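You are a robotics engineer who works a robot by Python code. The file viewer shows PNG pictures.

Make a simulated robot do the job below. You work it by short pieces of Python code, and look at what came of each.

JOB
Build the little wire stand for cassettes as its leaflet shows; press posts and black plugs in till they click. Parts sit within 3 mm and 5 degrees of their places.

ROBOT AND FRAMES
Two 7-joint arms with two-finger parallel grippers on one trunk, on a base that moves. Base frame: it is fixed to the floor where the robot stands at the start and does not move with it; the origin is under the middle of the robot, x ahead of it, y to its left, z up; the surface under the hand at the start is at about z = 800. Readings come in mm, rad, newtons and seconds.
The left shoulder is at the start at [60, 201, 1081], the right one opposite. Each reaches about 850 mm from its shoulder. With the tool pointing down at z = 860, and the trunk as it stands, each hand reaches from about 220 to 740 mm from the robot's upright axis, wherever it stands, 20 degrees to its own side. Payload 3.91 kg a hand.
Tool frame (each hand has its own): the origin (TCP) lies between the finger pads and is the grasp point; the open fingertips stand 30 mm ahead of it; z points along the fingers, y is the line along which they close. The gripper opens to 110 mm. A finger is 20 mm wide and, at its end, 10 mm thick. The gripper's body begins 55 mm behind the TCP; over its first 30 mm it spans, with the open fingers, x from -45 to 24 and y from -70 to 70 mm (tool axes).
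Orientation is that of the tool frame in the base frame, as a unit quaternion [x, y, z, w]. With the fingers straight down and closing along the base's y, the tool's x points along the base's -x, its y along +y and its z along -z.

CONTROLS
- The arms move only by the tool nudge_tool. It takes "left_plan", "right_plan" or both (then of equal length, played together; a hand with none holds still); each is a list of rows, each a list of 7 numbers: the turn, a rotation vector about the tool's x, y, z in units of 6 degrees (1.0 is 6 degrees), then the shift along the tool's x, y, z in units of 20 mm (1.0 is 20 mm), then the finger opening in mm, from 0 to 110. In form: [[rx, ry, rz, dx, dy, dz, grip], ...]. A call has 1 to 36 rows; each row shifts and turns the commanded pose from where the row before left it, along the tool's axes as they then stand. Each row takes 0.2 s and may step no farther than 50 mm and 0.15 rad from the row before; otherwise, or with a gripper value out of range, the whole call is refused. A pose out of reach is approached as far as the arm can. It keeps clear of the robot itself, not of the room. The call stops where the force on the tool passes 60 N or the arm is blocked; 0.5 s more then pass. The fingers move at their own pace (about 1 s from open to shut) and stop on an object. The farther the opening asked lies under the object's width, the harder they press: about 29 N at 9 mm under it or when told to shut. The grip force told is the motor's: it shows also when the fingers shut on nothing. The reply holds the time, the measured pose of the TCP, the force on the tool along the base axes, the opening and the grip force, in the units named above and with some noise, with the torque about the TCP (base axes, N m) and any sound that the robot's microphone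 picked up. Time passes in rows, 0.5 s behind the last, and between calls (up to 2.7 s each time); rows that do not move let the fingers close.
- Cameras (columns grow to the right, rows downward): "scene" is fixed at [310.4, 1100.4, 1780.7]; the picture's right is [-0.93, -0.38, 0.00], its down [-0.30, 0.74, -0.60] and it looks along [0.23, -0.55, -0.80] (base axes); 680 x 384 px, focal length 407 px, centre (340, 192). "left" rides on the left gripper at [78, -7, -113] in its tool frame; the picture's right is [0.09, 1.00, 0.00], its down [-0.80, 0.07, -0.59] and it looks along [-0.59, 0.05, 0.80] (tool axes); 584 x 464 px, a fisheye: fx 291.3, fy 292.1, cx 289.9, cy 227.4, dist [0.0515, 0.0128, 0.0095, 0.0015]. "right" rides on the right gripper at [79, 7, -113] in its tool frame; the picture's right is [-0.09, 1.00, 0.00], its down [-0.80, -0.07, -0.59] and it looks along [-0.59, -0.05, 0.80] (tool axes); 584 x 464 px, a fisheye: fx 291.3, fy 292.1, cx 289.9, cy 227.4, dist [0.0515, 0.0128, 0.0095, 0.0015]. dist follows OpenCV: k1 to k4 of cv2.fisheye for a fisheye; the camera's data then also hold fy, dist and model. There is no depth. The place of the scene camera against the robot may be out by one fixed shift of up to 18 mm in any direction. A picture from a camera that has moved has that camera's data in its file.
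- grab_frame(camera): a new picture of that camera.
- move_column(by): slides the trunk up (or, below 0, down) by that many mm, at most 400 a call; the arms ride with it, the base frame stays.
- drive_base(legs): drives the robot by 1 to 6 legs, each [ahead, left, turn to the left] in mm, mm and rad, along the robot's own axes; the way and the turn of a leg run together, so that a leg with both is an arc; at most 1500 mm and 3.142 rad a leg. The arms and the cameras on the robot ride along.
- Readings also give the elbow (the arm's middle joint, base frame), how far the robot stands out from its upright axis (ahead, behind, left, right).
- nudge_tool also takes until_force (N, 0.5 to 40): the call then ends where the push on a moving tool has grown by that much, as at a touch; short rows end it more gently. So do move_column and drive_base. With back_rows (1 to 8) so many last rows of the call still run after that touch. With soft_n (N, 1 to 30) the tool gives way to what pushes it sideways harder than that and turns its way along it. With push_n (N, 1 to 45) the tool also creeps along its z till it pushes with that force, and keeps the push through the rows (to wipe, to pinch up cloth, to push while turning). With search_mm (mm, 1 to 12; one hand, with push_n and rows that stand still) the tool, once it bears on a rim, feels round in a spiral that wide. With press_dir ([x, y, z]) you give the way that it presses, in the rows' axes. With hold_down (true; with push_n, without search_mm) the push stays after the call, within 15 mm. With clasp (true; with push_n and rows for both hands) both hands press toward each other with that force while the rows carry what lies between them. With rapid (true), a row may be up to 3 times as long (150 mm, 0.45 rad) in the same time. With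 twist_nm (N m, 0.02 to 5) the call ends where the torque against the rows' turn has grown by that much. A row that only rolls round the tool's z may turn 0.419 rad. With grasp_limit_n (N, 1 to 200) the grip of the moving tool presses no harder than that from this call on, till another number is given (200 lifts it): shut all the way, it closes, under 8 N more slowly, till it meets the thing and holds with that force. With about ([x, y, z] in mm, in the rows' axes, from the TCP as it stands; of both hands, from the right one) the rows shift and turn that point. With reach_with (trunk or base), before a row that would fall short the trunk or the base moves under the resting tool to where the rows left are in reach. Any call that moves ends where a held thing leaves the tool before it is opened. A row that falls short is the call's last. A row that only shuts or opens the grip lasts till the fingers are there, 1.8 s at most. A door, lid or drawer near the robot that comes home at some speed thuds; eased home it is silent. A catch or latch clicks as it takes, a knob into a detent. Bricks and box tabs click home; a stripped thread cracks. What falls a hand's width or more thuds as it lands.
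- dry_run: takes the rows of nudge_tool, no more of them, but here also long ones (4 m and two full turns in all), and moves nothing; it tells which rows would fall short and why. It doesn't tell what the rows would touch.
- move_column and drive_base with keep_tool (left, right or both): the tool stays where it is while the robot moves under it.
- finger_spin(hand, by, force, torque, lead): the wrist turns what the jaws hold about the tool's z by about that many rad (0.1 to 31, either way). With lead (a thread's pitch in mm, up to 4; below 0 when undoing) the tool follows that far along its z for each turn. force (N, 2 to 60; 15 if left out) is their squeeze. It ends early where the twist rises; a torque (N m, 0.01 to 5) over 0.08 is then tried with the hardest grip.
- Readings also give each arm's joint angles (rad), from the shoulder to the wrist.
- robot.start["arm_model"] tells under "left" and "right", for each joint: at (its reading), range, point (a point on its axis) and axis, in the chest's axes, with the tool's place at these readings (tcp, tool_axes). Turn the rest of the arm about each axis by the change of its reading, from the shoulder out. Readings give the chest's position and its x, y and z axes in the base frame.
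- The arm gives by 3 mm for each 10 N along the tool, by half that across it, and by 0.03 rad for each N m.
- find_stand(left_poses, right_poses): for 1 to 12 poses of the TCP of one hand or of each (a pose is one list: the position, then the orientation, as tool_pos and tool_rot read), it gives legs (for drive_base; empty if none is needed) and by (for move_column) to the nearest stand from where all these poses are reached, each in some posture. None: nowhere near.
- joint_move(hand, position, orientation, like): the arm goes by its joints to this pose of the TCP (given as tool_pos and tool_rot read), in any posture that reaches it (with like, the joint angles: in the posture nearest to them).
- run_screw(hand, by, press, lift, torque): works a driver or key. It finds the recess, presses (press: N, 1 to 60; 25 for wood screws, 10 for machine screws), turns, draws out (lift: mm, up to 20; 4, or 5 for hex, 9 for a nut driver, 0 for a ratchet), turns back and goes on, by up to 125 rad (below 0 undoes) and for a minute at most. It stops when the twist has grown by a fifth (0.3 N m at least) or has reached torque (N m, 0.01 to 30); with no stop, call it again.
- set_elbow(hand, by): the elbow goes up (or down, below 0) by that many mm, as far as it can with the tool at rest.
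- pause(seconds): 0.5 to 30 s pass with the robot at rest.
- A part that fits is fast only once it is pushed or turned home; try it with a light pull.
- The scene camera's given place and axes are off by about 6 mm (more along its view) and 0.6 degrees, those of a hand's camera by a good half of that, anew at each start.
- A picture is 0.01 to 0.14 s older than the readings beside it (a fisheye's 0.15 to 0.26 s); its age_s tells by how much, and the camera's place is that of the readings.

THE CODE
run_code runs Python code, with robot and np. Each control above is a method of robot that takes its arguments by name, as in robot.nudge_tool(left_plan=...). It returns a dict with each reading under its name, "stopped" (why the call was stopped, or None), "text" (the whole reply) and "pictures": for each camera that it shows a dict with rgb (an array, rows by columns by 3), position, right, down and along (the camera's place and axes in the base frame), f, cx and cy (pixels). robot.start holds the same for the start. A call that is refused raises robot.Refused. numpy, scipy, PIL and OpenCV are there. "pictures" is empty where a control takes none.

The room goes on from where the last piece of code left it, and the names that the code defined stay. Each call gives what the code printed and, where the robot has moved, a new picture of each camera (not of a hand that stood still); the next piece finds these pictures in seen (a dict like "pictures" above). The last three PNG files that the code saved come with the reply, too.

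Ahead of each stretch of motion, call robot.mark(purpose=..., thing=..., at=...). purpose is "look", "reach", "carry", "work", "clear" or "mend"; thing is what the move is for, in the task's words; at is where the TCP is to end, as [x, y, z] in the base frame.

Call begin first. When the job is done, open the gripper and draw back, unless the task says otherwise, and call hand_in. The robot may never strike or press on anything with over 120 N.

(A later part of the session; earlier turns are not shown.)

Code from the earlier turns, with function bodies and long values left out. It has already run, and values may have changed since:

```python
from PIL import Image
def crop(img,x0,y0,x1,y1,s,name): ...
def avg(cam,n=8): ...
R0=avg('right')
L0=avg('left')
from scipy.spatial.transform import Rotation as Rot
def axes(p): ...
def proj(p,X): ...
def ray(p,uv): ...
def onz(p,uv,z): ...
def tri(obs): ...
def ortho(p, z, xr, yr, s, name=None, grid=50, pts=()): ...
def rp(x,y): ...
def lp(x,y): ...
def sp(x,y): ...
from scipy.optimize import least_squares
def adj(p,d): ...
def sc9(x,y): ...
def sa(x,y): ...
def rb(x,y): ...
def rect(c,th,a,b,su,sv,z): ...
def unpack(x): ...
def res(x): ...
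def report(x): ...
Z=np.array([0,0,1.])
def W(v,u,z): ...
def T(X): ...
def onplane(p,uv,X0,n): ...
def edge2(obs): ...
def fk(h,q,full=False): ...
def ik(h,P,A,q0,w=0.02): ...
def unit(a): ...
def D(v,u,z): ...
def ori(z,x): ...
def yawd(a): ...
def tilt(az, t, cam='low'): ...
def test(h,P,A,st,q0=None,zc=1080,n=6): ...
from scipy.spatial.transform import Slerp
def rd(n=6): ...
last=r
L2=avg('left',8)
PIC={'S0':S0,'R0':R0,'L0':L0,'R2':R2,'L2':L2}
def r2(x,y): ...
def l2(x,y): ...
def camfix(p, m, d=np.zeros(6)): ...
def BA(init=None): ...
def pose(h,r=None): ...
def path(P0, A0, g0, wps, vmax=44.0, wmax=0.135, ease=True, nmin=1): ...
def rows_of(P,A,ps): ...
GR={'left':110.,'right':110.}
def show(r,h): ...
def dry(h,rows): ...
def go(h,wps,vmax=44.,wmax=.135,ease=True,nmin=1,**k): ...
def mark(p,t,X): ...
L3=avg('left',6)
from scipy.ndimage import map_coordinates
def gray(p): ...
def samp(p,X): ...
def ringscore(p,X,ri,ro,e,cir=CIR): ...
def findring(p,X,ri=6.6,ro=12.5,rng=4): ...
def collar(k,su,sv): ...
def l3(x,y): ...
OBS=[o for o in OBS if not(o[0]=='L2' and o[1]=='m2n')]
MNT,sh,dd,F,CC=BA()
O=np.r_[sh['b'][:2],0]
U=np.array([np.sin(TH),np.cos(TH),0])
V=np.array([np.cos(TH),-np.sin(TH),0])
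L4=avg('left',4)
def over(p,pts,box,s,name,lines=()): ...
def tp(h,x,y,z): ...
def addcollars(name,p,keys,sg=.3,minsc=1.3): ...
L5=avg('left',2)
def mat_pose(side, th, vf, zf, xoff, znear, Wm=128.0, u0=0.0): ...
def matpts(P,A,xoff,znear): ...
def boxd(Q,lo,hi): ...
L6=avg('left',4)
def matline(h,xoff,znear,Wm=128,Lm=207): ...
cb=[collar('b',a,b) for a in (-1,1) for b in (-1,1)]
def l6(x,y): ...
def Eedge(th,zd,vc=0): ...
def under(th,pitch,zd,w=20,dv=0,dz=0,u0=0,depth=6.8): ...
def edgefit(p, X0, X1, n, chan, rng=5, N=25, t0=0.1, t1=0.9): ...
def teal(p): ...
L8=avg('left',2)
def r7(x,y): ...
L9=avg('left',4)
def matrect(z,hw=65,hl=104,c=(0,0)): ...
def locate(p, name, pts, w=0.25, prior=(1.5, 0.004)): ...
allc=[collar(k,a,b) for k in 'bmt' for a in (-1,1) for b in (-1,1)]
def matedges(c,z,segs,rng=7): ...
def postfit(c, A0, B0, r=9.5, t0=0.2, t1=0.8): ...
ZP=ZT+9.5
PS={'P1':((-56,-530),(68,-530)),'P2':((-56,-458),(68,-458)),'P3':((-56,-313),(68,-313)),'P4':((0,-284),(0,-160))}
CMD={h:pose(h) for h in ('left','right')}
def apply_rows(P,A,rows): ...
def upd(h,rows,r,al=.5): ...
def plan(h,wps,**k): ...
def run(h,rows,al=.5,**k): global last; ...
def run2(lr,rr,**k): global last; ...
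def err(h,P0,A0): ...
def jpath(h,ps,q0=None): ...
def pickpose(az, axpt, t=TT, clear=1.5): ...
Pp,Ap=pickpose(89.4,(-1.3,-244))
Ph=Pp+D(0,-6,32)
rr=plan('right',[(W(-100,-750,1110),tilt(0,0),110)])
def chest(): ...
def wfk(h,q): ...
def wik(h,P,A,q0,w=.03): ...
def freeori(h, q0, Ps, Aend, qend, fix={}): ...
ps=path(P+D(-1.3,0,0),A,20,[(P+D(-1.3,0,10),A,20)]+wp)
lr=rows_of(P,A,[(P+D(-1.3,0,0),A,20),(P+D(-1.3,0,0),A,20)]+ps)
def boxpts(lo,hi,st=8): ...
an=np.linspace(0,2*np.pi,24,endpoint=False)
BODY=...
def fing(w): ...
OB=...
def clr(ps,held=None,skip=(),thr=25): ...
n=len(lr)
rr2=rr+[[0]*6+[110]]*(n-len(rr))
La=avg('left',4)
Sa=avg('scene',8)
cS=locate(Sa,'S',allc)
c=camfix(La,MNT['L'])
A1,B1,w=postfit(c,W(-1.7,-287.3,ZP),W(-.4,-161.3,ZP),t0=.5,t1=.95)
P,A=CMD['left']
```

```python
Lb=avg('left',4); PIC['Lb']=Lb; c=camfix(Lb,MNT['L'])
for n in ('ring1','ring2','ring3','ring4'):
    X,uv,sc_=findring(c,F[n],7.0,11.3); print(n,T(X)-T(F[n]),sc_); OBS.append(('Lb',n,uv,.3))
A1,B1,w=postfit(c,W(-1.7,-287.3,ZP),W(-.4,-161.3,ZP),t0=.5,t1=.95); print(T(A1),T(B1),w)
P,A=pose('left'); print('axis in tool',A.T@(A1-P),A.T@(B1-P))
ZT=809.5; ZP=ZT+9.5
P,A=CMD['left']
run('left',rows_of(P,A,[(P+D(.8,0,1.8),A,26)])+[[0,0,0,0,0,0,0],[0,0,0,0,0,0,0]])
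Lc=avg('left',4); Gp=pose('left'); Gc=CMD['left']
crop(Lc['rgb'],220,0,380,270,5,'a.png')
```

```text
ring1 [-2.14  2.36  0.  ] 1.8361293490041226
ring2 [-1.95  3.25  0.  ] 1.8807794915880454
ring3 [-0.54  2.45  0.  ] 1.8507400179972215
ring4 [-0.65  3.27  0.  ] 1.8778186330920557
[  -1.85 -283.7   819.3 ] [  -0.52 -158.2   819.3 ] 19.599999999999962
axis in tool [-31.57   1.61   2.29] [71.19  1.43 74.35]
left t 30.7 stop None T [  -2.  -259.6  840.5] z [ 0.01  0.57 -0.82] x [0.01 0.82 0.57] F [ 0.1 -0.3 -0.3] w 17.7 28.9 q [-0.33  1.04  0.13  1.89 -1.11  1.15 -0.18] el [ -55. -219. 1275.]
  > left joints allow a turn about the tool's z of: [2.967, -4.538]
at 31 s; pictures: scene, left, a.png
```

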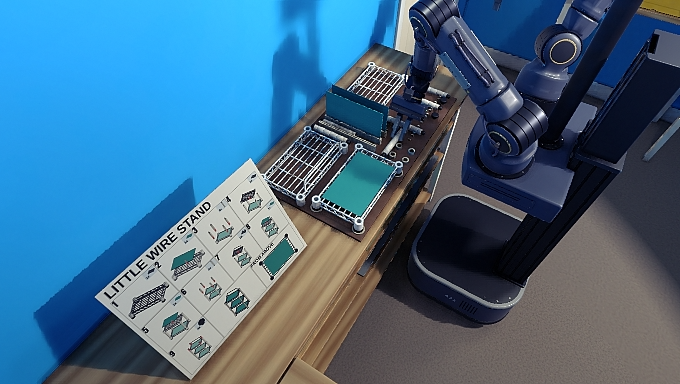

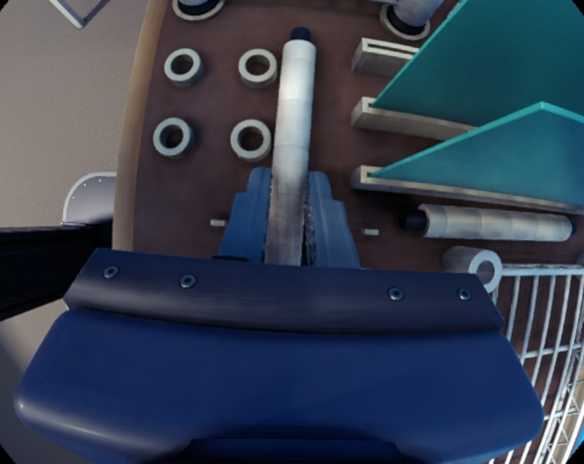

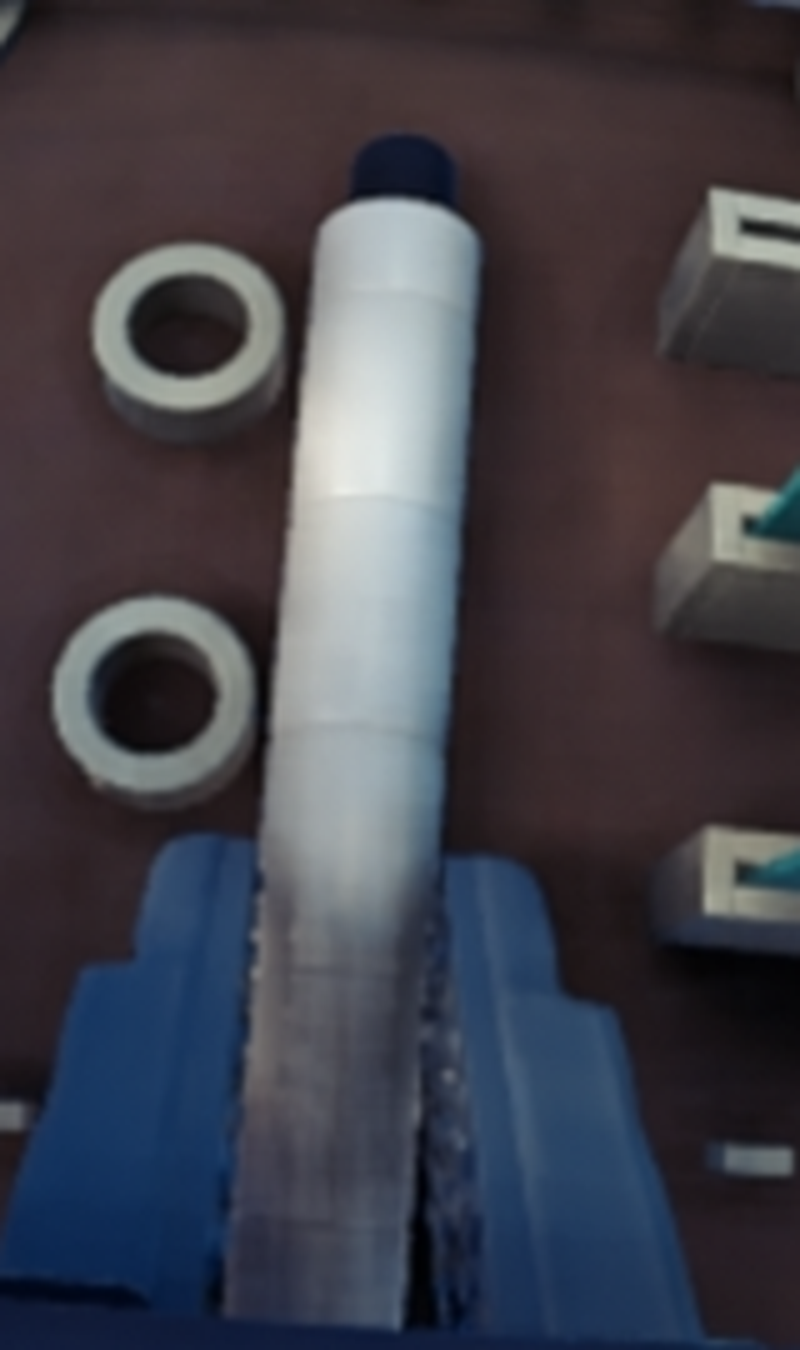

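```python
tiles=[]
for p,cs in [(L2,[(187,163),(389,182)]),(L4,[(263,167),(317,172)]),(L6,[(287,170),(293,171)])]:
    row=[]
    for cx,cy in cs:
        im=Image.fromarray(p['rgb'][cy-10:cy+18,cx-14:cx+14]).resize((28*14,28*14),Image.BICUBIC); row.append(np.array(im))
    tiles.append(np.vstack(row))
Image.fromarray((255*(np.hstack(tiles)/255.)**.7).astype(np.uint8)).save('a.png')
```

```text
at 31 s; pictures: a.png
```

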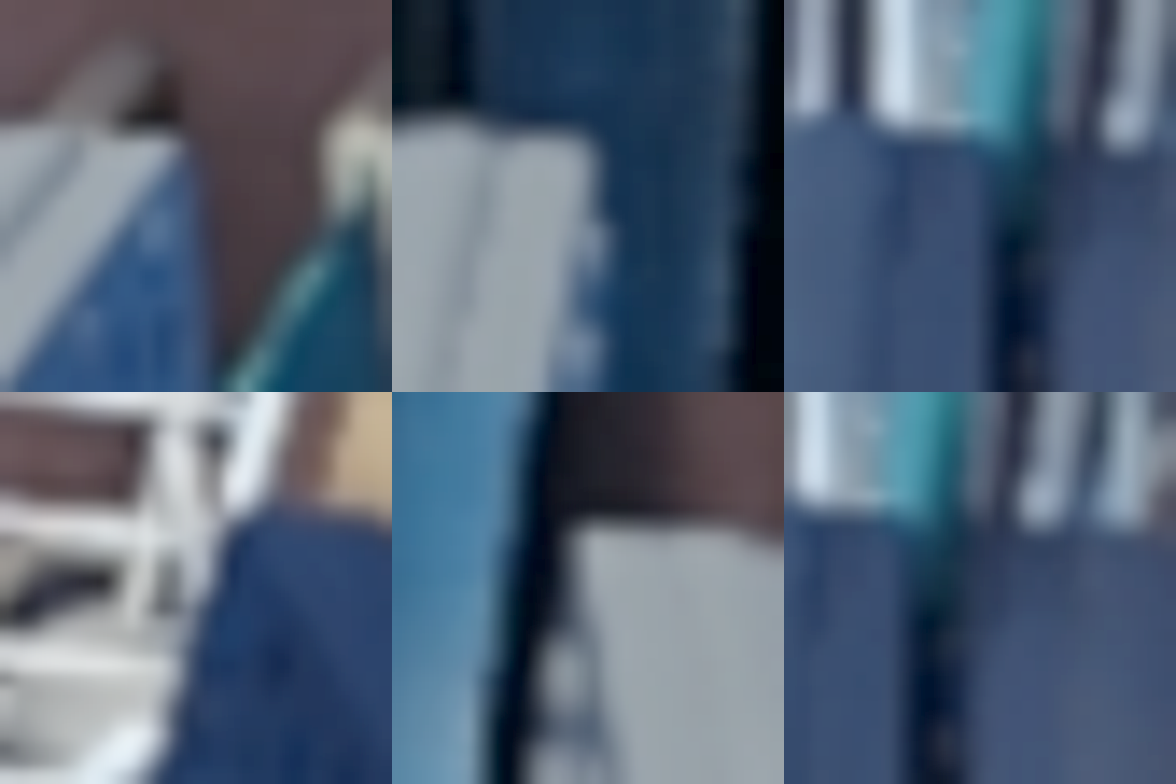

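```python
A_=Rot.from_quat(robot.start['left_tool_rot']).as_matrix()
CT={'L':(np.array([78,-7,-113.]),axes(L0)@A_),'R':(np.array([79,7,-113.]),axes(R0)@Rot.from_quat([0,1,0,0]).as_matrix())}
print(CT['L'][1].round(4),CT['R'][1].round(4))
def toolof(p,k='L'):
    A=axes(p).T@CT[k][1]; return p['position']-A@CT[k][0],A
for nm,p,rd_ in [('L3',L3,(67.6,-161.9,1051.1)),('L4',L4,(140.8,-162.3,976)),('L5',L5,(138.3,-160.4,961.3)),('L6',L6,(-79,.8,924.9)),('L8',L8,(-69.5,-2.3,889.8)),('L9',L9,(-83.1,-3.3,898.3)),('La',La,(-3.7,-266,873.7)),('Lb',Lb,(-3.2,-259.1,839.3)),('Lc',Lc,(-2,-259.6,840.5))]:
    P,A=toolof(p); print(nm,T(P).round(1),(A.T@(P-W(*rd_))).round(1))
```

```text
[[ 0.09  1.    0.  ]
 [-0.8   0.07 -0.59]
 [-0.59  0.05  0.8 ]] [[-0.09  1.    0.  ]
 [-0.8  -0.07 -0.59]
 [-0.59 -0.05  0.8 ]]
L3 [  68.4 -161.5 1050.7] [-0.8  0.4  0.4]
L4 [ 140.5 -161.9  976.4] [ 0.3  0.4 -0.4]
L5 [ 138.7 -161.   961.5] [-0.4 -0.6 -0.2]
L6 [-79.2  -2.  924.8] [ 2.8  0.2 -0.2]
L8 [-69.   -3.7 891.5] [ 1.4 -1.5 -1. ]
L9 [-82.4  -3.1 899.8] [-0.2 -1.5 -0.8]
La [  -3. -266.  873.] [-0.4  0.7  0.6]
Lb [  -3.  -259.3  839.6] [ 0.   0.2 -0.3]
Lc [  -0.9 -260.1  841.4] [ 0.1  1.1 -1. ]
at 31 s; pictures: none, as the robot has not moved
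```

```python
HIST={'L':[],'R':[]}
NOW={}
def refresh(h):
    k=h[0].upper(); p=robot.grab_frame(camera=h)['pictures'][h]; NOW[h]=p
    Pr=np.array(last[h+'_tool_pos'],float); Ar=Rot.from_quat(last[h+'_tool_rot']).as_matrix()
    HIST[k].append((Ar.T@(p['position']-Pr),axes(p)@Ar))
def pose(h,r=None):
    return toolof(NOW[h],h[0].upper())
def run(h,rows,al=.6,**k):
    global last
    r=robot.nudge_tool(**{h+'_plan':rows},**k); last=r; refresh(h); GR[h]=rows[-1][6]; upd(h,rows,r,al); show(r,h); return r
def run2(lr,rr,**k):
    global last
    n=max(len(lr),len(rr)); lr=lr+[[0]*6+[lr[-1][6]]]*(n-len(lr)); rr=rr+[[0]*6+[rr[-1][6]]]*(n-len(rr))
    r=robot.nudge_tool(left_plan=lr,right_plan=rr,**k); last=r
    for h,rw in (('left',lr),('right',rr)): refresh(h); GR[h]=rw[-1][6]; upd(h,rw,r); show(r,h)
    return r
def go(h,wps,vmax=44.,wmax=.135,ease=True,nmin=1,settle=1,**k):
    rows=plan(h,wps,vmax=vmax,wmax=wmax,ease=ease,nmin=nmin); rows+=[[0]*6+[rows[-1][6]]]*settle
    r=run(h,rows,**k); err(h,*wps[-1][:2]); return r
refresh('left'); refresh('right')
print(Rot.from_matrix(CT['L'][1]).as_euler('xyz',degrees=True),Rot.from_matrix(HIST['L'][0][1]).as_euler('xyz',degrees=True),Rot.from_matrix(axes(L2)@Rot.from_quat([0.084,0.996,-0.001,-0.002]).as_matrix()).as_euler('xyz',degrees=True))
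FT=[(110,-1,(186.07,162.36)),(110,1,(391.07,180.3)),(26.3,-1,(263.14,165.8)),(26.3,1,(315.07,170.8)),(.5,-1,(287.36,169.5)),(.5,1,(291.64,170.57))]
def toolcam(k,m):
    p=dict(L0 if k=='L' else R0); p.pop('g',None); p['position']=CT[k][0]; p['right'],p['down'],p['along']=CT[k][1]; return camfix(p,m)
def BA():
    fn=sorted({o[1] for o in OBS if isinstance(o[1],str)}); pn=[k for k in PIC if k[0]!='S']
    def un(x):
        M={'S':x[0:6],'R':x[6:12],'L':x[12:18]}; sh={'b':x[18:22],'m':x[22:26],'t':x[26:30]}
        d={k:x[30+6*i:36+6*i] for i,k in enumerate(pn)}; o=30+6*len(pn)
        F={k:x[o+3*i:o+3*i+3] for i,k in enumerate(fn)}
        C={k:camfix(p,M[k[0]],d.get(k,np.zeros(6))) for k,p in PIC.items()}
        return M,sh,d,F,C
    def lm(n,sh,F):
        if isinstance(n,str): return F[n]
        s_=sh[n[0]]; return rect(s_[:2],s_[2],240,140,n[1],n[2],s_[3])
    def f(x):
        M,sh,d,F,C=un(x); r=[(proj(C[c],lm(n,sh,F))-uv)/sg for c,n,uv,sg in OBS]
        r+=[M['S']/[12,12,12,.008,.008,.008],M['R']/[2,2,3.5,.005,.005,.005],M['L']/[2,2,3.5,.005,.005,.005]]
        r+=[v/[.7,.7,.7,.002,.002,.002] for v in d.values()]
        r.append([(sh['m'][3]-sh['t'][3])/.3]+[(F['ring1'][2]-F['ring'+i][2])/.3 for i in '234']+[(F['plug1'][2]-F['plug'+i][2])/.3 for i in '234'])
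        r.append([(F['m%dn'%i]-F['m%df'%i])@U/.5 for i in (1,2,3)]+[(F['corner'][2]-809.4)/.7])
        tc=toolcam('L',M['L']); fx,dl=x[-2:]
        r+=[(proj(tc,np.array([fx,s*(w/2+dl),30.]))-uv)/.5 for w,s,uv in FT]+[[(fx-10)/.5,(dl-1)/1]]
        return np.concatenate(r)
    x0=np.r_[MNT['S'],MNT['R'],MNT['L'],sh['b'],sh['m'],sh['t'],np.zeros(6*len(pn)),np.concatenate([F[n] for n in fn]),10,1]
    s=least_squares(f,x0,loss='soft_l1',x_scale='jac',max_nfev=40); M,sh_,d,F_,C=un(s.x)
    for c,n,uv,sg in OBS:
        e=proj(C[c],lm(n,sh_,F_))-uv
        if np.abs(e).max()>2.5*sg: print('res',c,n,e)
    print('cost',s.cost,'finger',s.x[-2:],s.fun[-14:-2]*.5)
    for k in M: print(k,M[k]*[1,1,1,57.3,57.3,57.3])
    for k in sh_: print(k,T(np.r_[sh_[k][:2],sh_[k][3]]),np.degrees(sh_[k][2]).round(2))
    for k in d: print(k,np.array([V,U,Z])@d[k][:3],np.array([V,U,Z])@d[k][3:]*57.3)
    return M,sh_,d,F_,C
MNT,sh,dd,F,CC=BA()
for k in F: print(k,T(F[k]))
```

```text
[  3.71  36.24 -83.68] [  3.67  36.31 -83.53] [  3.76  36.32 -83.73]
res L0 ('b', 1, -1) [ 0.81 -0.59]
res L2 x1 [-0.03 -0.87]
res L3 x3 [-0.01  1.36]
cost 63.763418923246086 finger [9.9  0.86] [-0.01  0.2  -0.98 -0.71 -0.16  1.31  0.76  0.74  0.05 -0.48 -0.05 -1.19]
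S [ 2.79 -6.97 -1.82  0.11  0.52 -0.16]
R [-0.25 -0.44  3.1  -0.04  0.2   0.14]
L [ 1.48  1.6   4.18  0.3  -0.06 -0.17]
b [  1.01   0.92 850.21] 9.54
m [ 179.57 -403.78  837.74] 9.58
t [188.75  11.76 837.78] 9.55
R0 [ 1.18  0.47 -0.18] [ 0.07 -0.13  0.04]
L0 [-0.42  0.22  0.56] [-0.05  0.01  0.16]
R2 [-1.49 -0.43  0.07] [-0.01  0.11 -0.05]
L2 [-0.65 -0.31  1.64] [-0.02 -0.   -0.13]
L3 [ 0.43  0.05 -0.82] [ 0.1   0.02 -0.  ]
L4 [0.12 0.38 0.36] [-0.01  0.01 -0.03]
Lb [ 0.44 -0.49 -1.51] [-0.04 -0.05 -0.01]
corner [ -92.1  -547.23  809.25]
m1f [ 244.04 -233.72  936.02]
m1n [  37.9  -233.72  937.38]
m2f [ 244.98 -197.04  934.19]
m2n [  37.62 -197.04  937.39]
m3f [ 244.13 -159.84  933.44]
m3n [  37.08 -159.84  936.71]
plug1 [ -59.63 -495.46  824.41]
plug2 [ -66.33 -408.15  824.41]
plug3 [ -13.63 -408.82  824.41]
plug4 [  50.17 -386.13  824.4 ]
ring1 [ -68.33 -219.1   817.99]
ring2 [ -68.36 -173.96  818.02]
ring3 [ -23.36 -218.96  817.85]
ring4 [ -23.38 -173.85  817.9 ]
s1n [  34.28 -236.37  832.91]
s2n [  33.61 -199.67  833.91]
s3n [  33.36 -162.82  833.71]
x1 [-51.52 -59.52 840.11]
x2 [  2.71 -58.21 839.91]
x3 [ 55.99 -57.97 842.47]
x4 [  0.69   0.89 844.08]
at 31 s; pictures: none, as the robot has not moved
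```

```python
TH=np.radians(9.55); O=np.r_[sh['b'][:2],0]
U=np.array([np.sin(TH),np.cos(TH),0]); V=np.array([np.cos(TH),-np.sin(TH),0]); B3=np.array([V,U,Z])
ZT=809.2; ZP=ZT+9.5; ZB=sh['b'][3]
cb=[collar('b',a,b) for a in (-1,1) for b in (-1,1)]; allc=[collar(k,a,b) for k in 'bmt' for a in (-1,1) for b in (-1,1)]
TC=toolcam('L',MNT['L'])
def inhand(p,sh0,d0,back=(8,75)):
    # sh0: guess of the axis point at the lower shoulder (tool frame), d0: direction to the tip
    c=dict(TC); c['rgb']=p['rgb']; c.pop('g',None); g=gray(c); a=unit(d0); n=np.array([0,1.,0]); s_=np.arange(-4,4.01,.1); bs=np.linspace(*back,15); mid=[];wd=[]
    for b in bs:
        X=sh0-a*b; d=X-c['position']; d=unit(d-a*(d@a)); m=np.cross(d,a); m*=np.sign(m@n); e=[]
        for sg in (1,-1):
            uv=proj(c,X+sg*(9.5+s_[:,None])*m); f=map_coordinates(g,[uv[:,1],uv[:,0]],order=3); e.append(9.5+s_[np.abs(np.gradient(f)).argmax()])
        mid.append((e[0]-e[1])/2); wd.append(e[0]+e[1])
    mid=np.array(mid); ok=np.abs(mid-np.median(mid))<1.; k=np.polyfit(bs[ok],mid[ok],1); X=sh0+n*k[1]; a=unit(a-n*k[0])
    d=c['position']-X; m=unit(d-a*(d@a)); s2=np.arange(-7,7.01,.1)
    uv=proj(c,X+m*9.5+s2[:,None]*a); f=map_coordinates(g,[uv[:,1],uv[:,0]],order=3); ds=s2[(-np.gradient(f)).argmax()]
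    print('shoulder',(X+a*ds).round(1),'dir',a.round(3),'shift',round(ds,1),'width',np.median(wd).round(1),'n',ok.sum()); return X+a*ds,a
P,A=pose('left'); print(T(P))
S0t,Dt=inhand(Lc,A.T@(W(-1,-161.2,ZP)-P),A.T@yawd(89.4))
print(T(P+A@S0t))
def inspose(az,X,S,Dn):
    # tool pose with the post upright and its shoulder at X
    h=yawd(az); y=np.cross(Z,h)
    yt=unit(np.array([0,1,0])-Dn*Dn[1]); Mt=np.stack([Dn,yt,np.cross(Dn,yt)],1); Mw=np.stack([-Z,y,np.cross(-Z,y)],1)
    A=Mw@Mt.T; return X-A@S,A
def postpts(S,Dn):
    e1=unit(np.cross(Dn,[0,1,0])); e2=np.cross(Dn,e1); a8=np.linspace(0,2*np.pi,8,endpoint=False)
    return np.vstack([S+Dn*s+r_*(np.outer(np.cos(a8),e1)+np.outer(np.sin(a8),e2)) for s,r_ in [(14,6),(-140,6)]+[(-t,9.5) for t in np.linspace(0,126,14)]])
Pi,Ai=inspose(-15,W(70,120,ZB+14+8),S0t,Dt)
P,A=CMD['left']
Ps=[W(-8,-255,900),W(-15,-190,965),W(-5,-100,1000),W(15,-10,1010),W(35,70,1005),Pi+Z*14]
As=freeori('left',last['left_joint angles'],Ps,Ai,[.7,.45,0,2.1,0,-.5,0],fix={0:A})
wp=[(P+Z*20,A,0)]+[(p_,a_,0) for p_,a_ in zip(Ps,As)]+[(Pi,Ai,0)]
ps=path(P,A,0,wp); clr(ps,postpts(S0t,Dt)); dry('left',rows_of(P,A,ps))
```

```text
[  -2.15 -261.03  841.4 ]
shoulder [69.3  0.2 76.2] dir [0.82 0.   0.57] shift 0.6 width 19.2 n 15
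[  -0.6  -160.61  818.7 ]
[  -8. -255.  900.] [-0.35  0.86  0.16  1.95 -1.03  1.23 -0.27] [ 0.01  0.57 -0.82]
[ -15. -190.  965.] [-0.2   0.42  0.16  2.2  -1.09  0.99 -0.12] [ 0.18  0.39 -0.9 ]
[  -5. -100. 1000.] [ 0.06  0.09  0.06  2.32 -1.27  0.63 -0.03] [ 0.41  0.28 -0.87]
[  15.  -10. 1010.] [ 0.38  0.02 -0.08  2.27 -1.57  0.11  0.22] [ 0.62  0.18 -0.77]
[  35.   70. 1005.] [ 0.64  0.17 -0.19  2.04 -1.83 -0.42  0.59] [ 0.73  0.01 -0.68]
[ 48. 126. 987.] [ 0.82  0.4  -0.22  1.74 -1.9  -0.88  0.91] [ 0.79 -0.21 -0.57]
clear 19 {('fing', 'M1'): (13.3, 0), ('fing', 'slots'): (15.7, 0), ('held', 'slots'): (24.5, 0), ('held', 'base'): (5.7, 18), ('held', 'tray'): (23.6, 0), ('fing', 'M2'): (23.6, 3)}
dry 19 every row is in reach
at 31 s; pictures: scene
```

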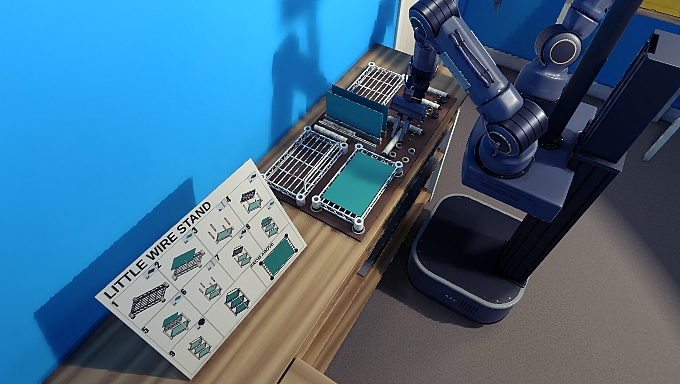

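```python
def circ(X,r,n=None):
    n=Z if n is None else n; e1=unit(np.cross(n,[1,.3,.1])); e2=np.cross(n,e1); a=np.linspace(0,2*np.pi,40); return [X+r*(np.cos(t)*e1+np.sin(t)*e2) for t in a]
def postview(Xc,S,Dn,name='a.png',n=4,s=12,half=42):
    p=avg('left',n); c=camfix(p,MNT['L']); P,A=toolof(p); Xs=P+A@S; dn=A@Dn
    uv=proj(c,Xc+Z*10).round().astype(int); box=(max(uv[0]-half,0),max(uv[1]-half,0),uv[0]+half,uv[1]+half)
    over(c,[],box,s,name,[circ(Xc,6.6),circ(Xc,12.75),circ(Xs,9.5,dn),circ(Xs+dn*14,6,dn)])
    print('shoulder',T(Xs).round(1),'tip',T(Xs+dn*14).round(1),'axis',(B3@dn).round(3)); return p,c
mark('carry','post',Pi-Z*22)
go('left',wp)
Ld,c=postview(collar('b',1,1),S0t,Dt)
inhand(Ld,S0t,Dt)
Xn,uv,sc_=findring(c,collar('b',1,1),6.6,12.75); print(T(Xn),sc_)
```

```text
left t 36.8 stop None T [ 47.7 127.6 972.8] z [ 0.8  -0.21 -0.57] x [-0.55  0.14 -0.82] F [ 0.2 -0.1 -0.6] w 17.7 28.7 q [ 1.89  1.    1.5   1.76 -0.7   0.52 -0.83] el [-419.  129. 1160.]
  > left joints allow a turn about the tool's z of: [2.443, -5.061]
  err [-0.4  1.7  0.2] [ 0.06 -0.27  0.47]
shoulder [ 70.2 122.  872.5] tip [ 70.2 122.  858.5] axis [ 0.01  0.   -1.  ]
shoulder [69.4  0.3 76.2] dir [0.82 0.01 0.57] shift 0.1 width 19.1 n 15
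[ 71.09 121.03 850.21] 1.005372119042356
at 37 s; pictures: scene, left, a.png
```

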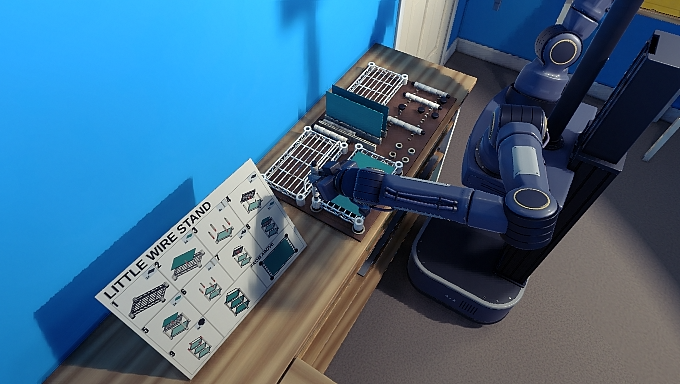

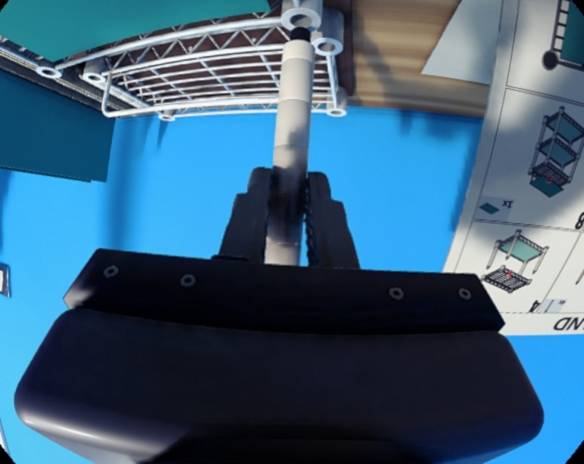

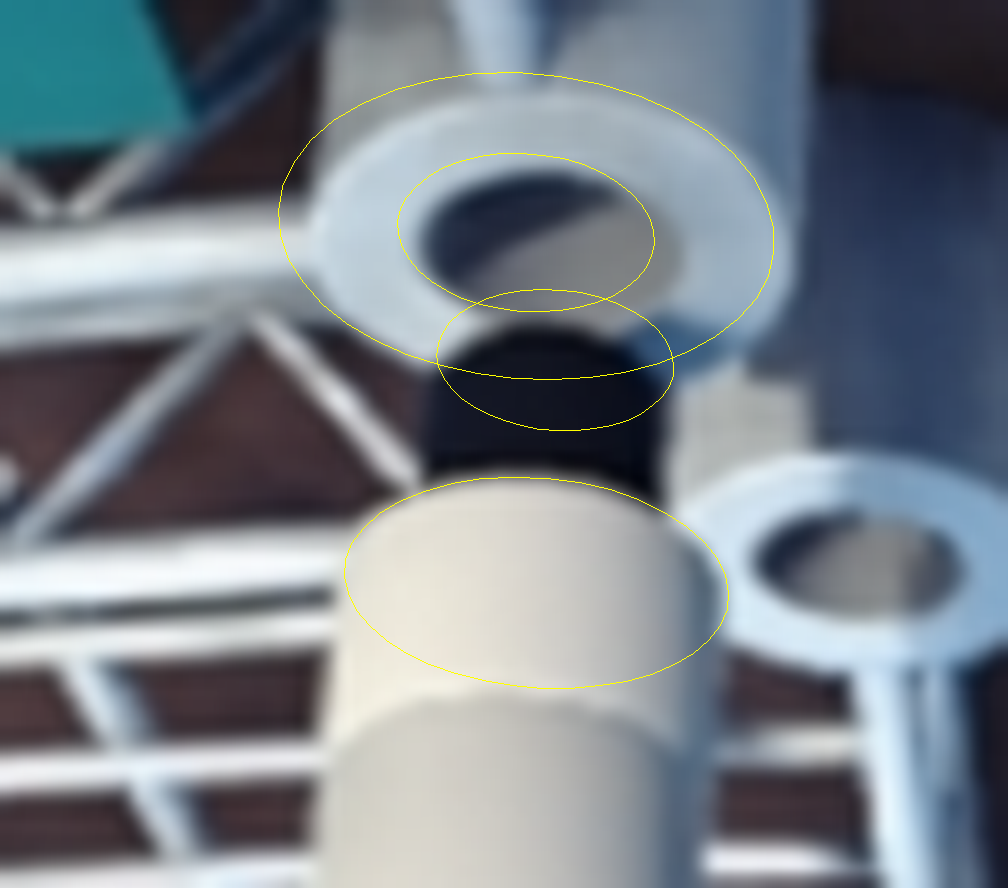

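```python
Image.fromarray(Ld['rgb'][0:340,440:584][::-1,::-1]).resize((144*4,340*4),Image.LANCZOS).save('b.png')
def shoulder(S): P,A=pose('left'); return T(P+A@S)
Xc=W(71,121.2,ZB)
mark('work','post',inspose(-15,Xc,S0t,Dt)[0])
P,A=CMD['left']
ps=[inspose(-15,Xc+Z*z,S0t,Dt)+(0,) for z in (18,15.5,13,10,7,4,2,0,-2)]
r=run('left',rows_of(P,A,ps),until_force=6)
print(shoulder(S0t)-[0,0,ZB])
Le,c=postview(collar('b',1,1),S0t,Dt)
```

```text
left t 39.4 stop stopped in row 9 (left hand): the force on the tool changed by as much as was asked; the commanded pose now lies on the row's line, as far along as the tool got T [ 49.4 126.3 952.3] z [ 0.79 -0.21 -0.57] x [-0.55  0.15 -0.82] F [-0.7 -1.8 -1.5] w 17.7 28.7 q [ 1.87  1.04  1.46  1.74 -0.72  0.51 -0.86] el [-413.  131. 1145.]
  > left joints allow a turn about the tool's z of: [2.443, -5.236]
  > heard: snap
  > stopped in row 9 (left hand): the force on the tool changed by as much as was asked; the commanded pose now lies on the row's line, as far along as the tool got
[ 71.35 120.36   1.69]
shoulder [ 71.3 120.4 851.9] tip [ 71.4 120.4 837.9] axis [ 0. -0. -1.]
at 39 s; pictures: scene, left, b.png, a.png
```

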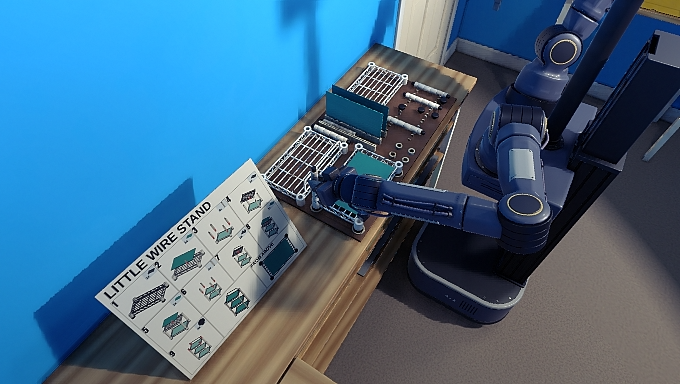

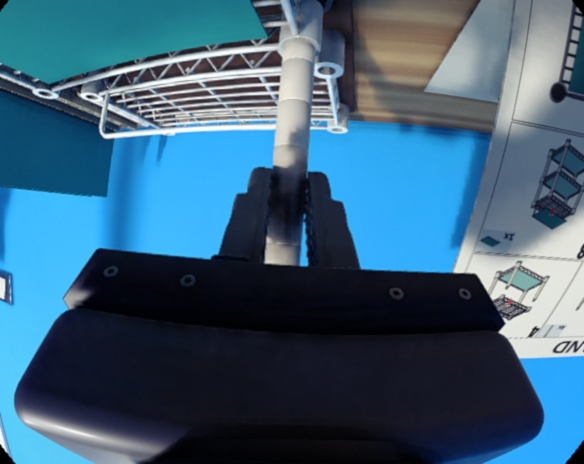

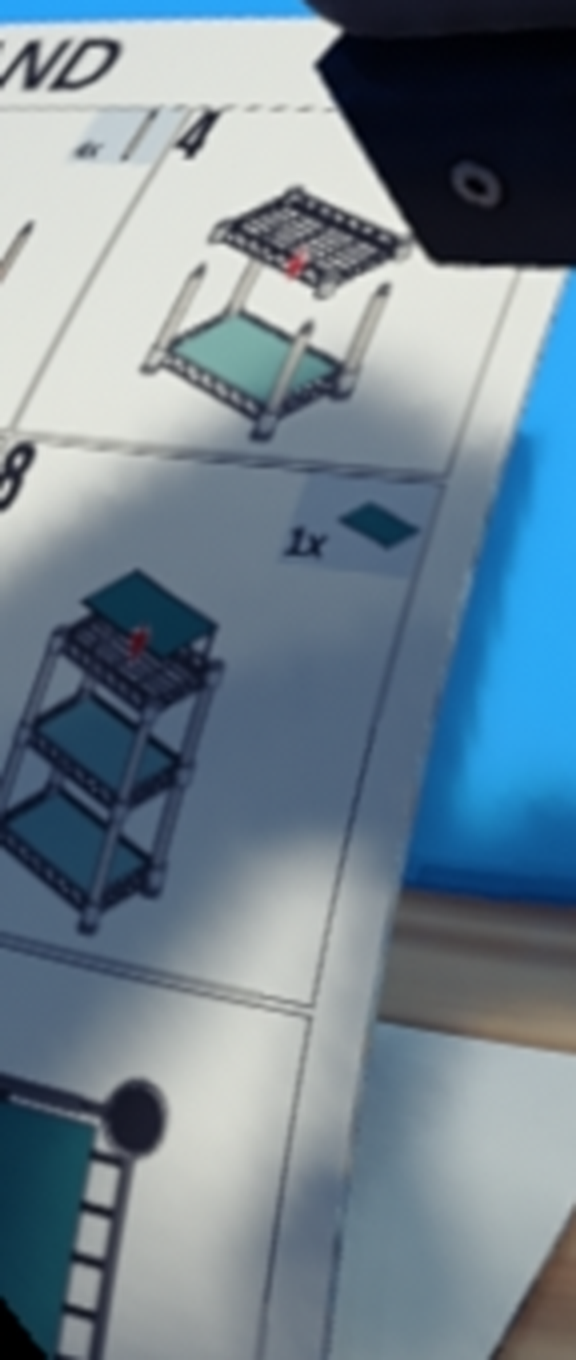

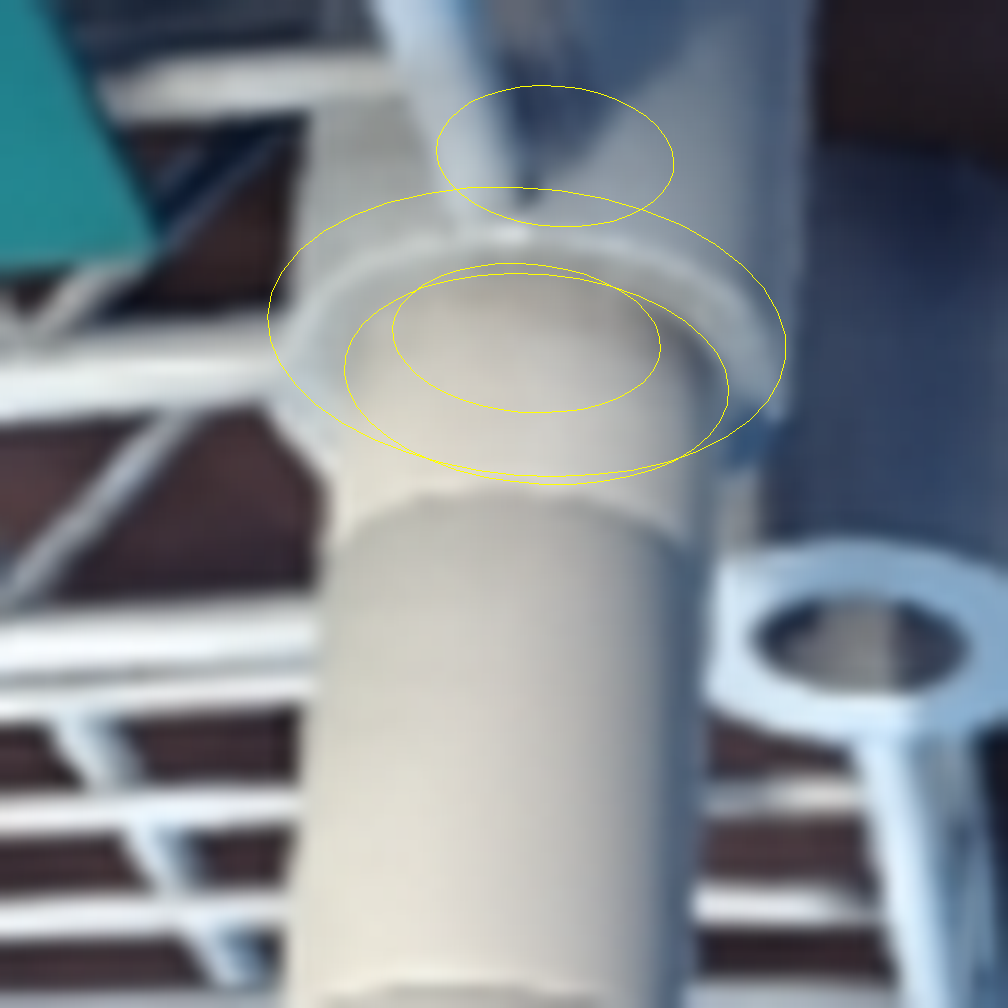

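```python
P,A=CMD['left']
r=run('left',rows_of(P,A,[(P-Z*2.5,A,0),(P-Z*2.5,A,0),(P+Z*1.2,A,0),(P+Z*1.2,A,0),(P+Z*1.2,A,0)]),al=0)
print(shoulder(S0t)-[0,0,ZB])
Le,c=postview(collar('b',1,1),S0t,Dt)
```

```text
left t 40.6 stop None T [ 48.2 127.2 951.9] z [ 0.79 -0.21 -0.57] x [-0.55  0.15 -0.82] F [ 0.1 -1.  -3. ] w 17.7 28.8 q [ 1.87  1.04  1.46  1.75 -0.71  0.51 -0.86] el [-413.  131. 1146.]
  > left joints allow a turn about the tool's z of: [2.443, -5.236]
[ 70.08 121.47   1.22]
shoulder [ 70.1 121.5 851.4] tip [ 70.1 121.5 837.4] axis [-0.  0. -1.]
at 41 s; pictures: scene, a.png
```

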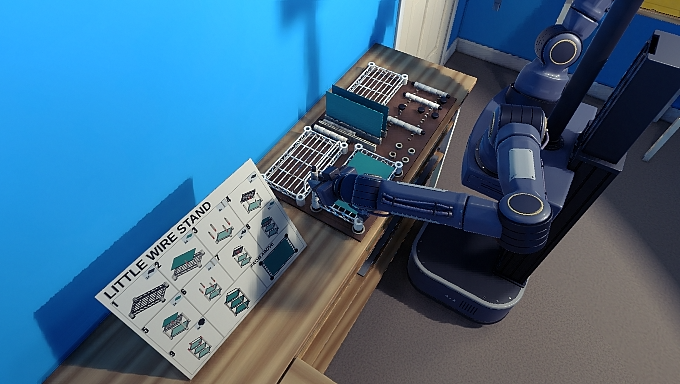

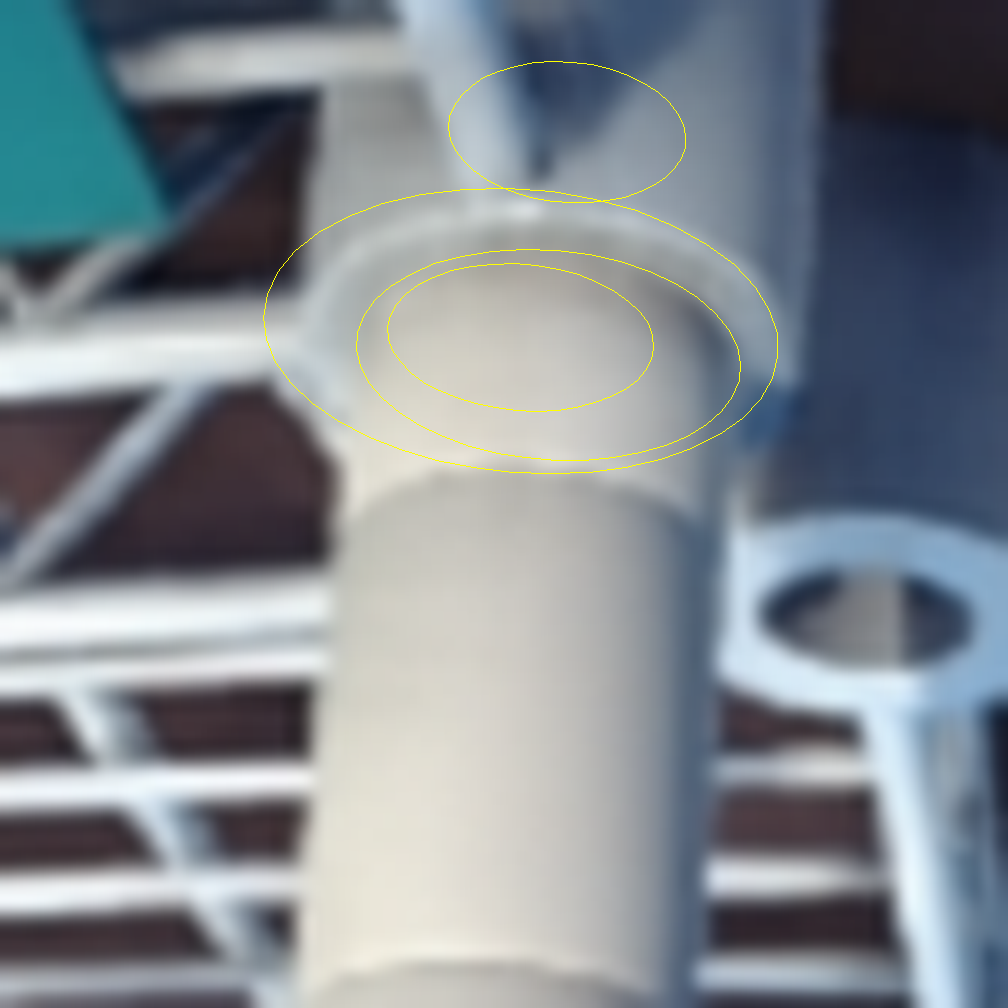

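```python
def pose(h,r=None):
    P,A=toolof(NOW[h],h[0].upper()); Pr=np.array(last[h+'_tool_pos'],float); Ar=Rot.from_quat(last[h+'_tool_rot']).as_matrix()
    return (P+Pr)/2,Rot.from_matrix([A,Ar]).mean().as_matrix()
def run(h,rows,al=.4,**k):
    global last
    r=robot.nudge_tool(**{h+'_plan':rows},**k); last=r; refresh(h); GR[h]=rows[-1][6]; upd(h,rows,r,al); show(r,h); return r
OB={'M1':([36,-239,800],[245,-233,938]),'M2':([36,-202,800],[245,-197,938]),'slots':([31,-242,800],[248,-159,834]),'base':([-83,-133,800],[83,133,850.5]),'rail':([115,-92,800],[121,112,886]),'top':([105,-123,800],[271,143,838]),'mid':([95,-538,800],[261,-272,838]),'tray':([-113,-710,700],[330,800,809.2]),'wall':([320,-2000,0],[400,2000,3000]),'leaf':([20,235,800],[320,660,1090])}
def addpost(nm,v,u,z0): OB[nm]=([v-9.5,u-9.5,z0],[v+9.5,u+9.5,z0+140])
addpost('FL',70,120,ZB)
for i in '1234': q=T(F['plug'+i]); OB['plug'+i]=([q[0]-13,q[1]-13,800],[q[0]+13,q[1]+13,826])
PF={}
for k in ('P1','P2','P3'):
    a,b=PS[k]; o=[postfit(CC[cn],W(-59.5,a[1],ZP),W(66.5,b[1],ZP)) for cn in ('R0','R2')]
    PF[k]=(np.mean([T(x[0]) for x in o],0),np.mean([T(x[1]) for x in o],0)); print(k,PF[k])
def lin(A0,A1,Ps,fr,gs):
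    sl=Slerp([0,1],Rot.from_matrix([A0,A1])); return [(p_,sl(f_).as_matrix(),g_) for p_,f_,g_ in zip(Ps,fr,gs)]
def rolled(Pp,Ap,axpt,ax,deg):
    Rr=Rot.from_rotvec(ax*np.radians(deg)).as_matrix(); return axpt+Rr@(Pp-axpt),Rr@Ap
u3=(PF['P3'][0][1]+PF['P3'][1][1])/2
Pp,Ap=pickpose(180,(-14,u3),clear=2.4); Pp,Ap=rolled(Pp,Ap,W(-14,u3,ZP),V,3); print(T(Pp),B3@Ap[:,2])
P,A=CMD['left']; P1_=P-Z*1.2
Ph=Pp+D(-6,0,22)
wp=[(P1_-yawd(-15)*28+Z*4,A,34)]+lin(A,Ap,[W(-15,50,985),W(-45,-100,985),W(-62,-250,950),W(-48,u3-3,900),Ph],[.12,.4,.78,.96,1],[32,28,27,27,27])
ps=path(P1_,A,34,wp); clr(ps+[(Pp,Ap,27)])
rows=rows_of(P,A,[(P1_,A,0),(P1_,A,34)]+ps); dry('left',rows)
```

```text
P1 (array([ -60.  , -529.49,  818.7 ]), array([  65.9 , -529.59,  818.7 ]))
P2 (array([ -59.7 , -457.85,  818.7 ]), array([  65.65, -457.92,  818.7 ]))
P3 (array([ -60.1, -313.8,  818.7]), array([  65.9, -313.7,  818.7]))
[   2.25 -314.96  841.88] [-0.57  0.04 -0.82]
clear 17 {('fing', 'FL'): (10.4, 0), ('body', 'M1'): (7.1, 16), ('fing', 'tray'): (1.2, 16)}
dry 18 every row is in reach
at 41 s; pictures: scene
```

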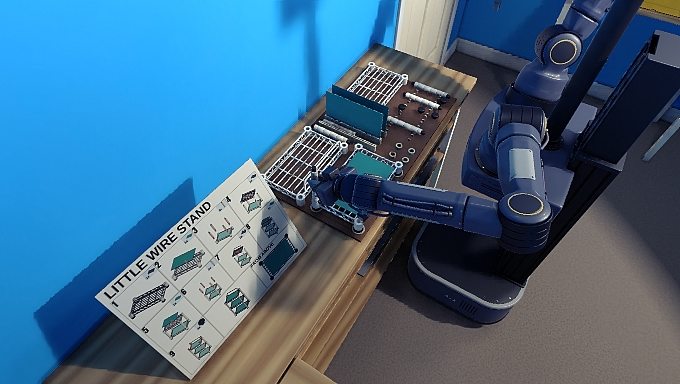

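```python
mark('clear','post',P1_)
run('left',rows[:2],al=0)
mark('reach','post',Pp)
r=run('left',rows[2:]+[[0]*6+[27]]); err('left',Ph,Ap)
def seepost(a,b,t0=.05,t1=.5,name='a.png',n=3):
    p=avg('left',n); c=camfix(p,MNT['L']); A1,B1,w=postfit(c,W(a[0],a[1],ZP),W(b[0],b[1],ZP),t0=t0,t1=t1); P,A=toolof(p)
    print('post',T(A1).round(1),T(B1).round(1),'w',round(w,1),'tool',T(P).round(1),'y in tool',((A1-P)@A[:,1]).round(1),((B1-P)@A[:,1]).round(1))
    return p,A1,B1
p,A1,B1=seepost(*PF['P3'])
```

```text
left t 41.4 stop None T [ 48.2 126.2 952. ] z [ 0.79 -0.21 -0.57] x [-0.56  0.15 -0.82] F [ 0.8 -1.  -0.4] w 33.6 0.1 q [ 1.87  1.04  1.46  1.74 -0.71  0.51 -0.86] el [-413.  131. 1146.]
  > left joints allow a turn about the tool's z of: [2.443, -5.236]
left t 45.8 stop None T [  -4.9 -314.1  865.2] z [-0.57  0.04 -0.82] x [-0.82 -0.03  0.57] F [-0.1  0.2  0. ] w 27.0 0.0 q [ 2.26 -1.38  2.09  1.56  0.73  1.47 -0.25] el [-116. -408. 1225.]
  > left joints allow a turn about the tool's z of: [2.618, -3.316]
  err [-1.1  0.8  1.3] [-0.13  0.06 -0.26]
post [ -59.2 -311.8  818.7] [  59.4 -311.2  818.7] w 19.1 tool [  -5.  -314.6  864.6] y in tool 0.3 1.5
at 46 s; pictures: scene, left
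```

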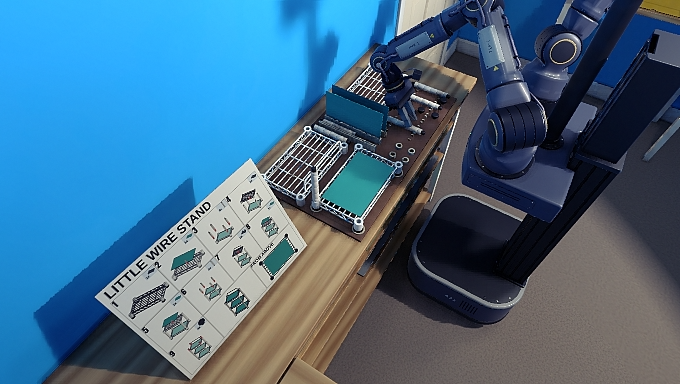

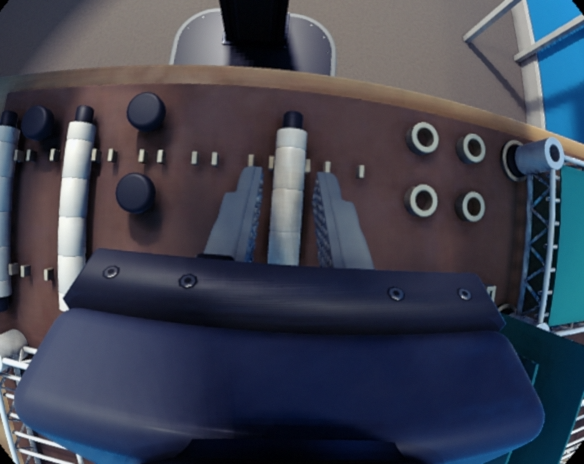

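```python
def tocmd(p,X,h='left'):
    P,A=toolof(p,h[0].upper()); return X+(CMD[h][0]-P)*[1,1,0]
A2,B2=T(tocmd(p,A1)),T(tocmd(p,B1)); print(A2,B2)
u3=A2[1]+(B2[1]-A2[1])*.35
Pp,Ap=pickpose(180,(A2[0]+46,u3),clear=2.4); Pp,Ap=rolled(Pp,Ap,W(-14,u3,ZP),V,3); print(T(Pp))
rows=plan('left',[(Pp,Ap,27)],vmax=14); rows+=[[0]*7,[0]*7]
dry('left',rows)
r=run('left',rows); err('left',Pp,Ap)
Lc=avg('left',4); P,A=pose('left'); P=(P+CMD['left'][0])/2
S0t,Dt=inhand(Lc,A.T@(W(A2[0],u3,ZP)-P),A.T@-V,back=(4,28))
```

```text
[ -58.39 -311.83  818.7 ] [  60.21 -311.2   818.7 ]
[   3.87 -312.83  841.88]
dry 5 left hand would fall short: row 2, 3 (row 2: joint 1, 2 at its end (1 is at the shoulder); short by 5.0 mm and 0.0 rad; another posture of the arm reaches the last pose; with reach_with the robot looks for a place from which the rows are in reach)
left t 46.6 stop None T [  -1.7 -314.6  850.4] z [-0.58  0.04 -0.82] x [-0.82 -0.03  0.58] F [-1.2  0.2 -0.4] w 27.0 0.1 q [ 2.26 -1.46  2.05  1.54  0.8   1.5  -0.29] el [-117. -423. 1202.]
  > left hand out of reach, approached as far as the arm can: row 2 (row 2: joint 1, 2 at its end (1 is at the shoulder); short by 4.0 mm and 0.0 rad)
  > left joints allow a turn about the tool's z of: [2.618, -3.142]
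  err [-5.6 -1.8  8.5] [-0.06  0.2   0.04]
shoulder [29.7 -1.4 56.7] dir [ 0.82 -0.01  0.58] shift -1.4 width 18.4 n 11
at 47 s; pictures: scene, left
```

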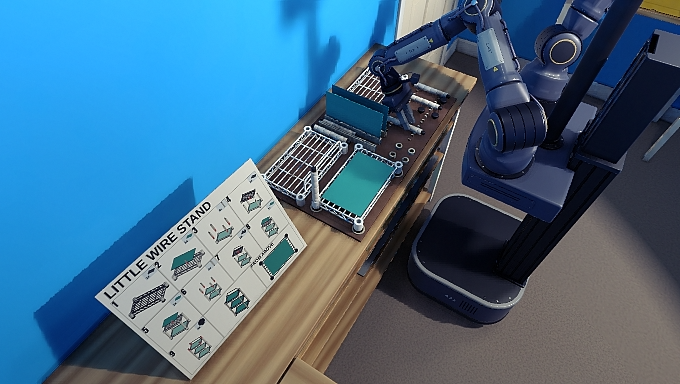

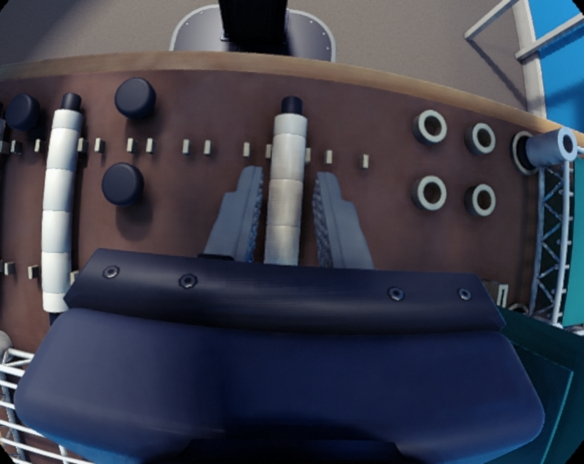

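```python
mark('mend','post',Pp)
last=robot.move_column(by=-8.0); refresh('left'); show(last,'left'); CMD['left']=pose('left'); GR['left']=27.
print(last['chest position'],last['trunk travel left (down, up)'],T(tp('left',-10,-23,30)))
p,A1,B1=seepost(*PF['P3'],t0=.03,t1=.25)
```

```text
left t 47.4 stop None T [  -1.4 -314.4  842.3] z [-0.57  0.04 -0.82] x [-0.82 -0.03  0.57] F [-0.6 -0.2 -0.3] w 27.0 0.1 q [ 2.26 -1.46  2.04  1.54  0.8   1.5  -0.29] el [-115. -420. 1195.]
[84.6, 63.2, 1071.3] [-516.0, 74.0] [ -10.48 -335.8   810.9 ]
post [ -61.  -313.8  818.7] [  65.6 -314.3  818.7] w 19.2 tool [  -1.7 -314.7  842.5] y in tool -0.4 -0.9
at 47 s; pictures: scene, right, left
```

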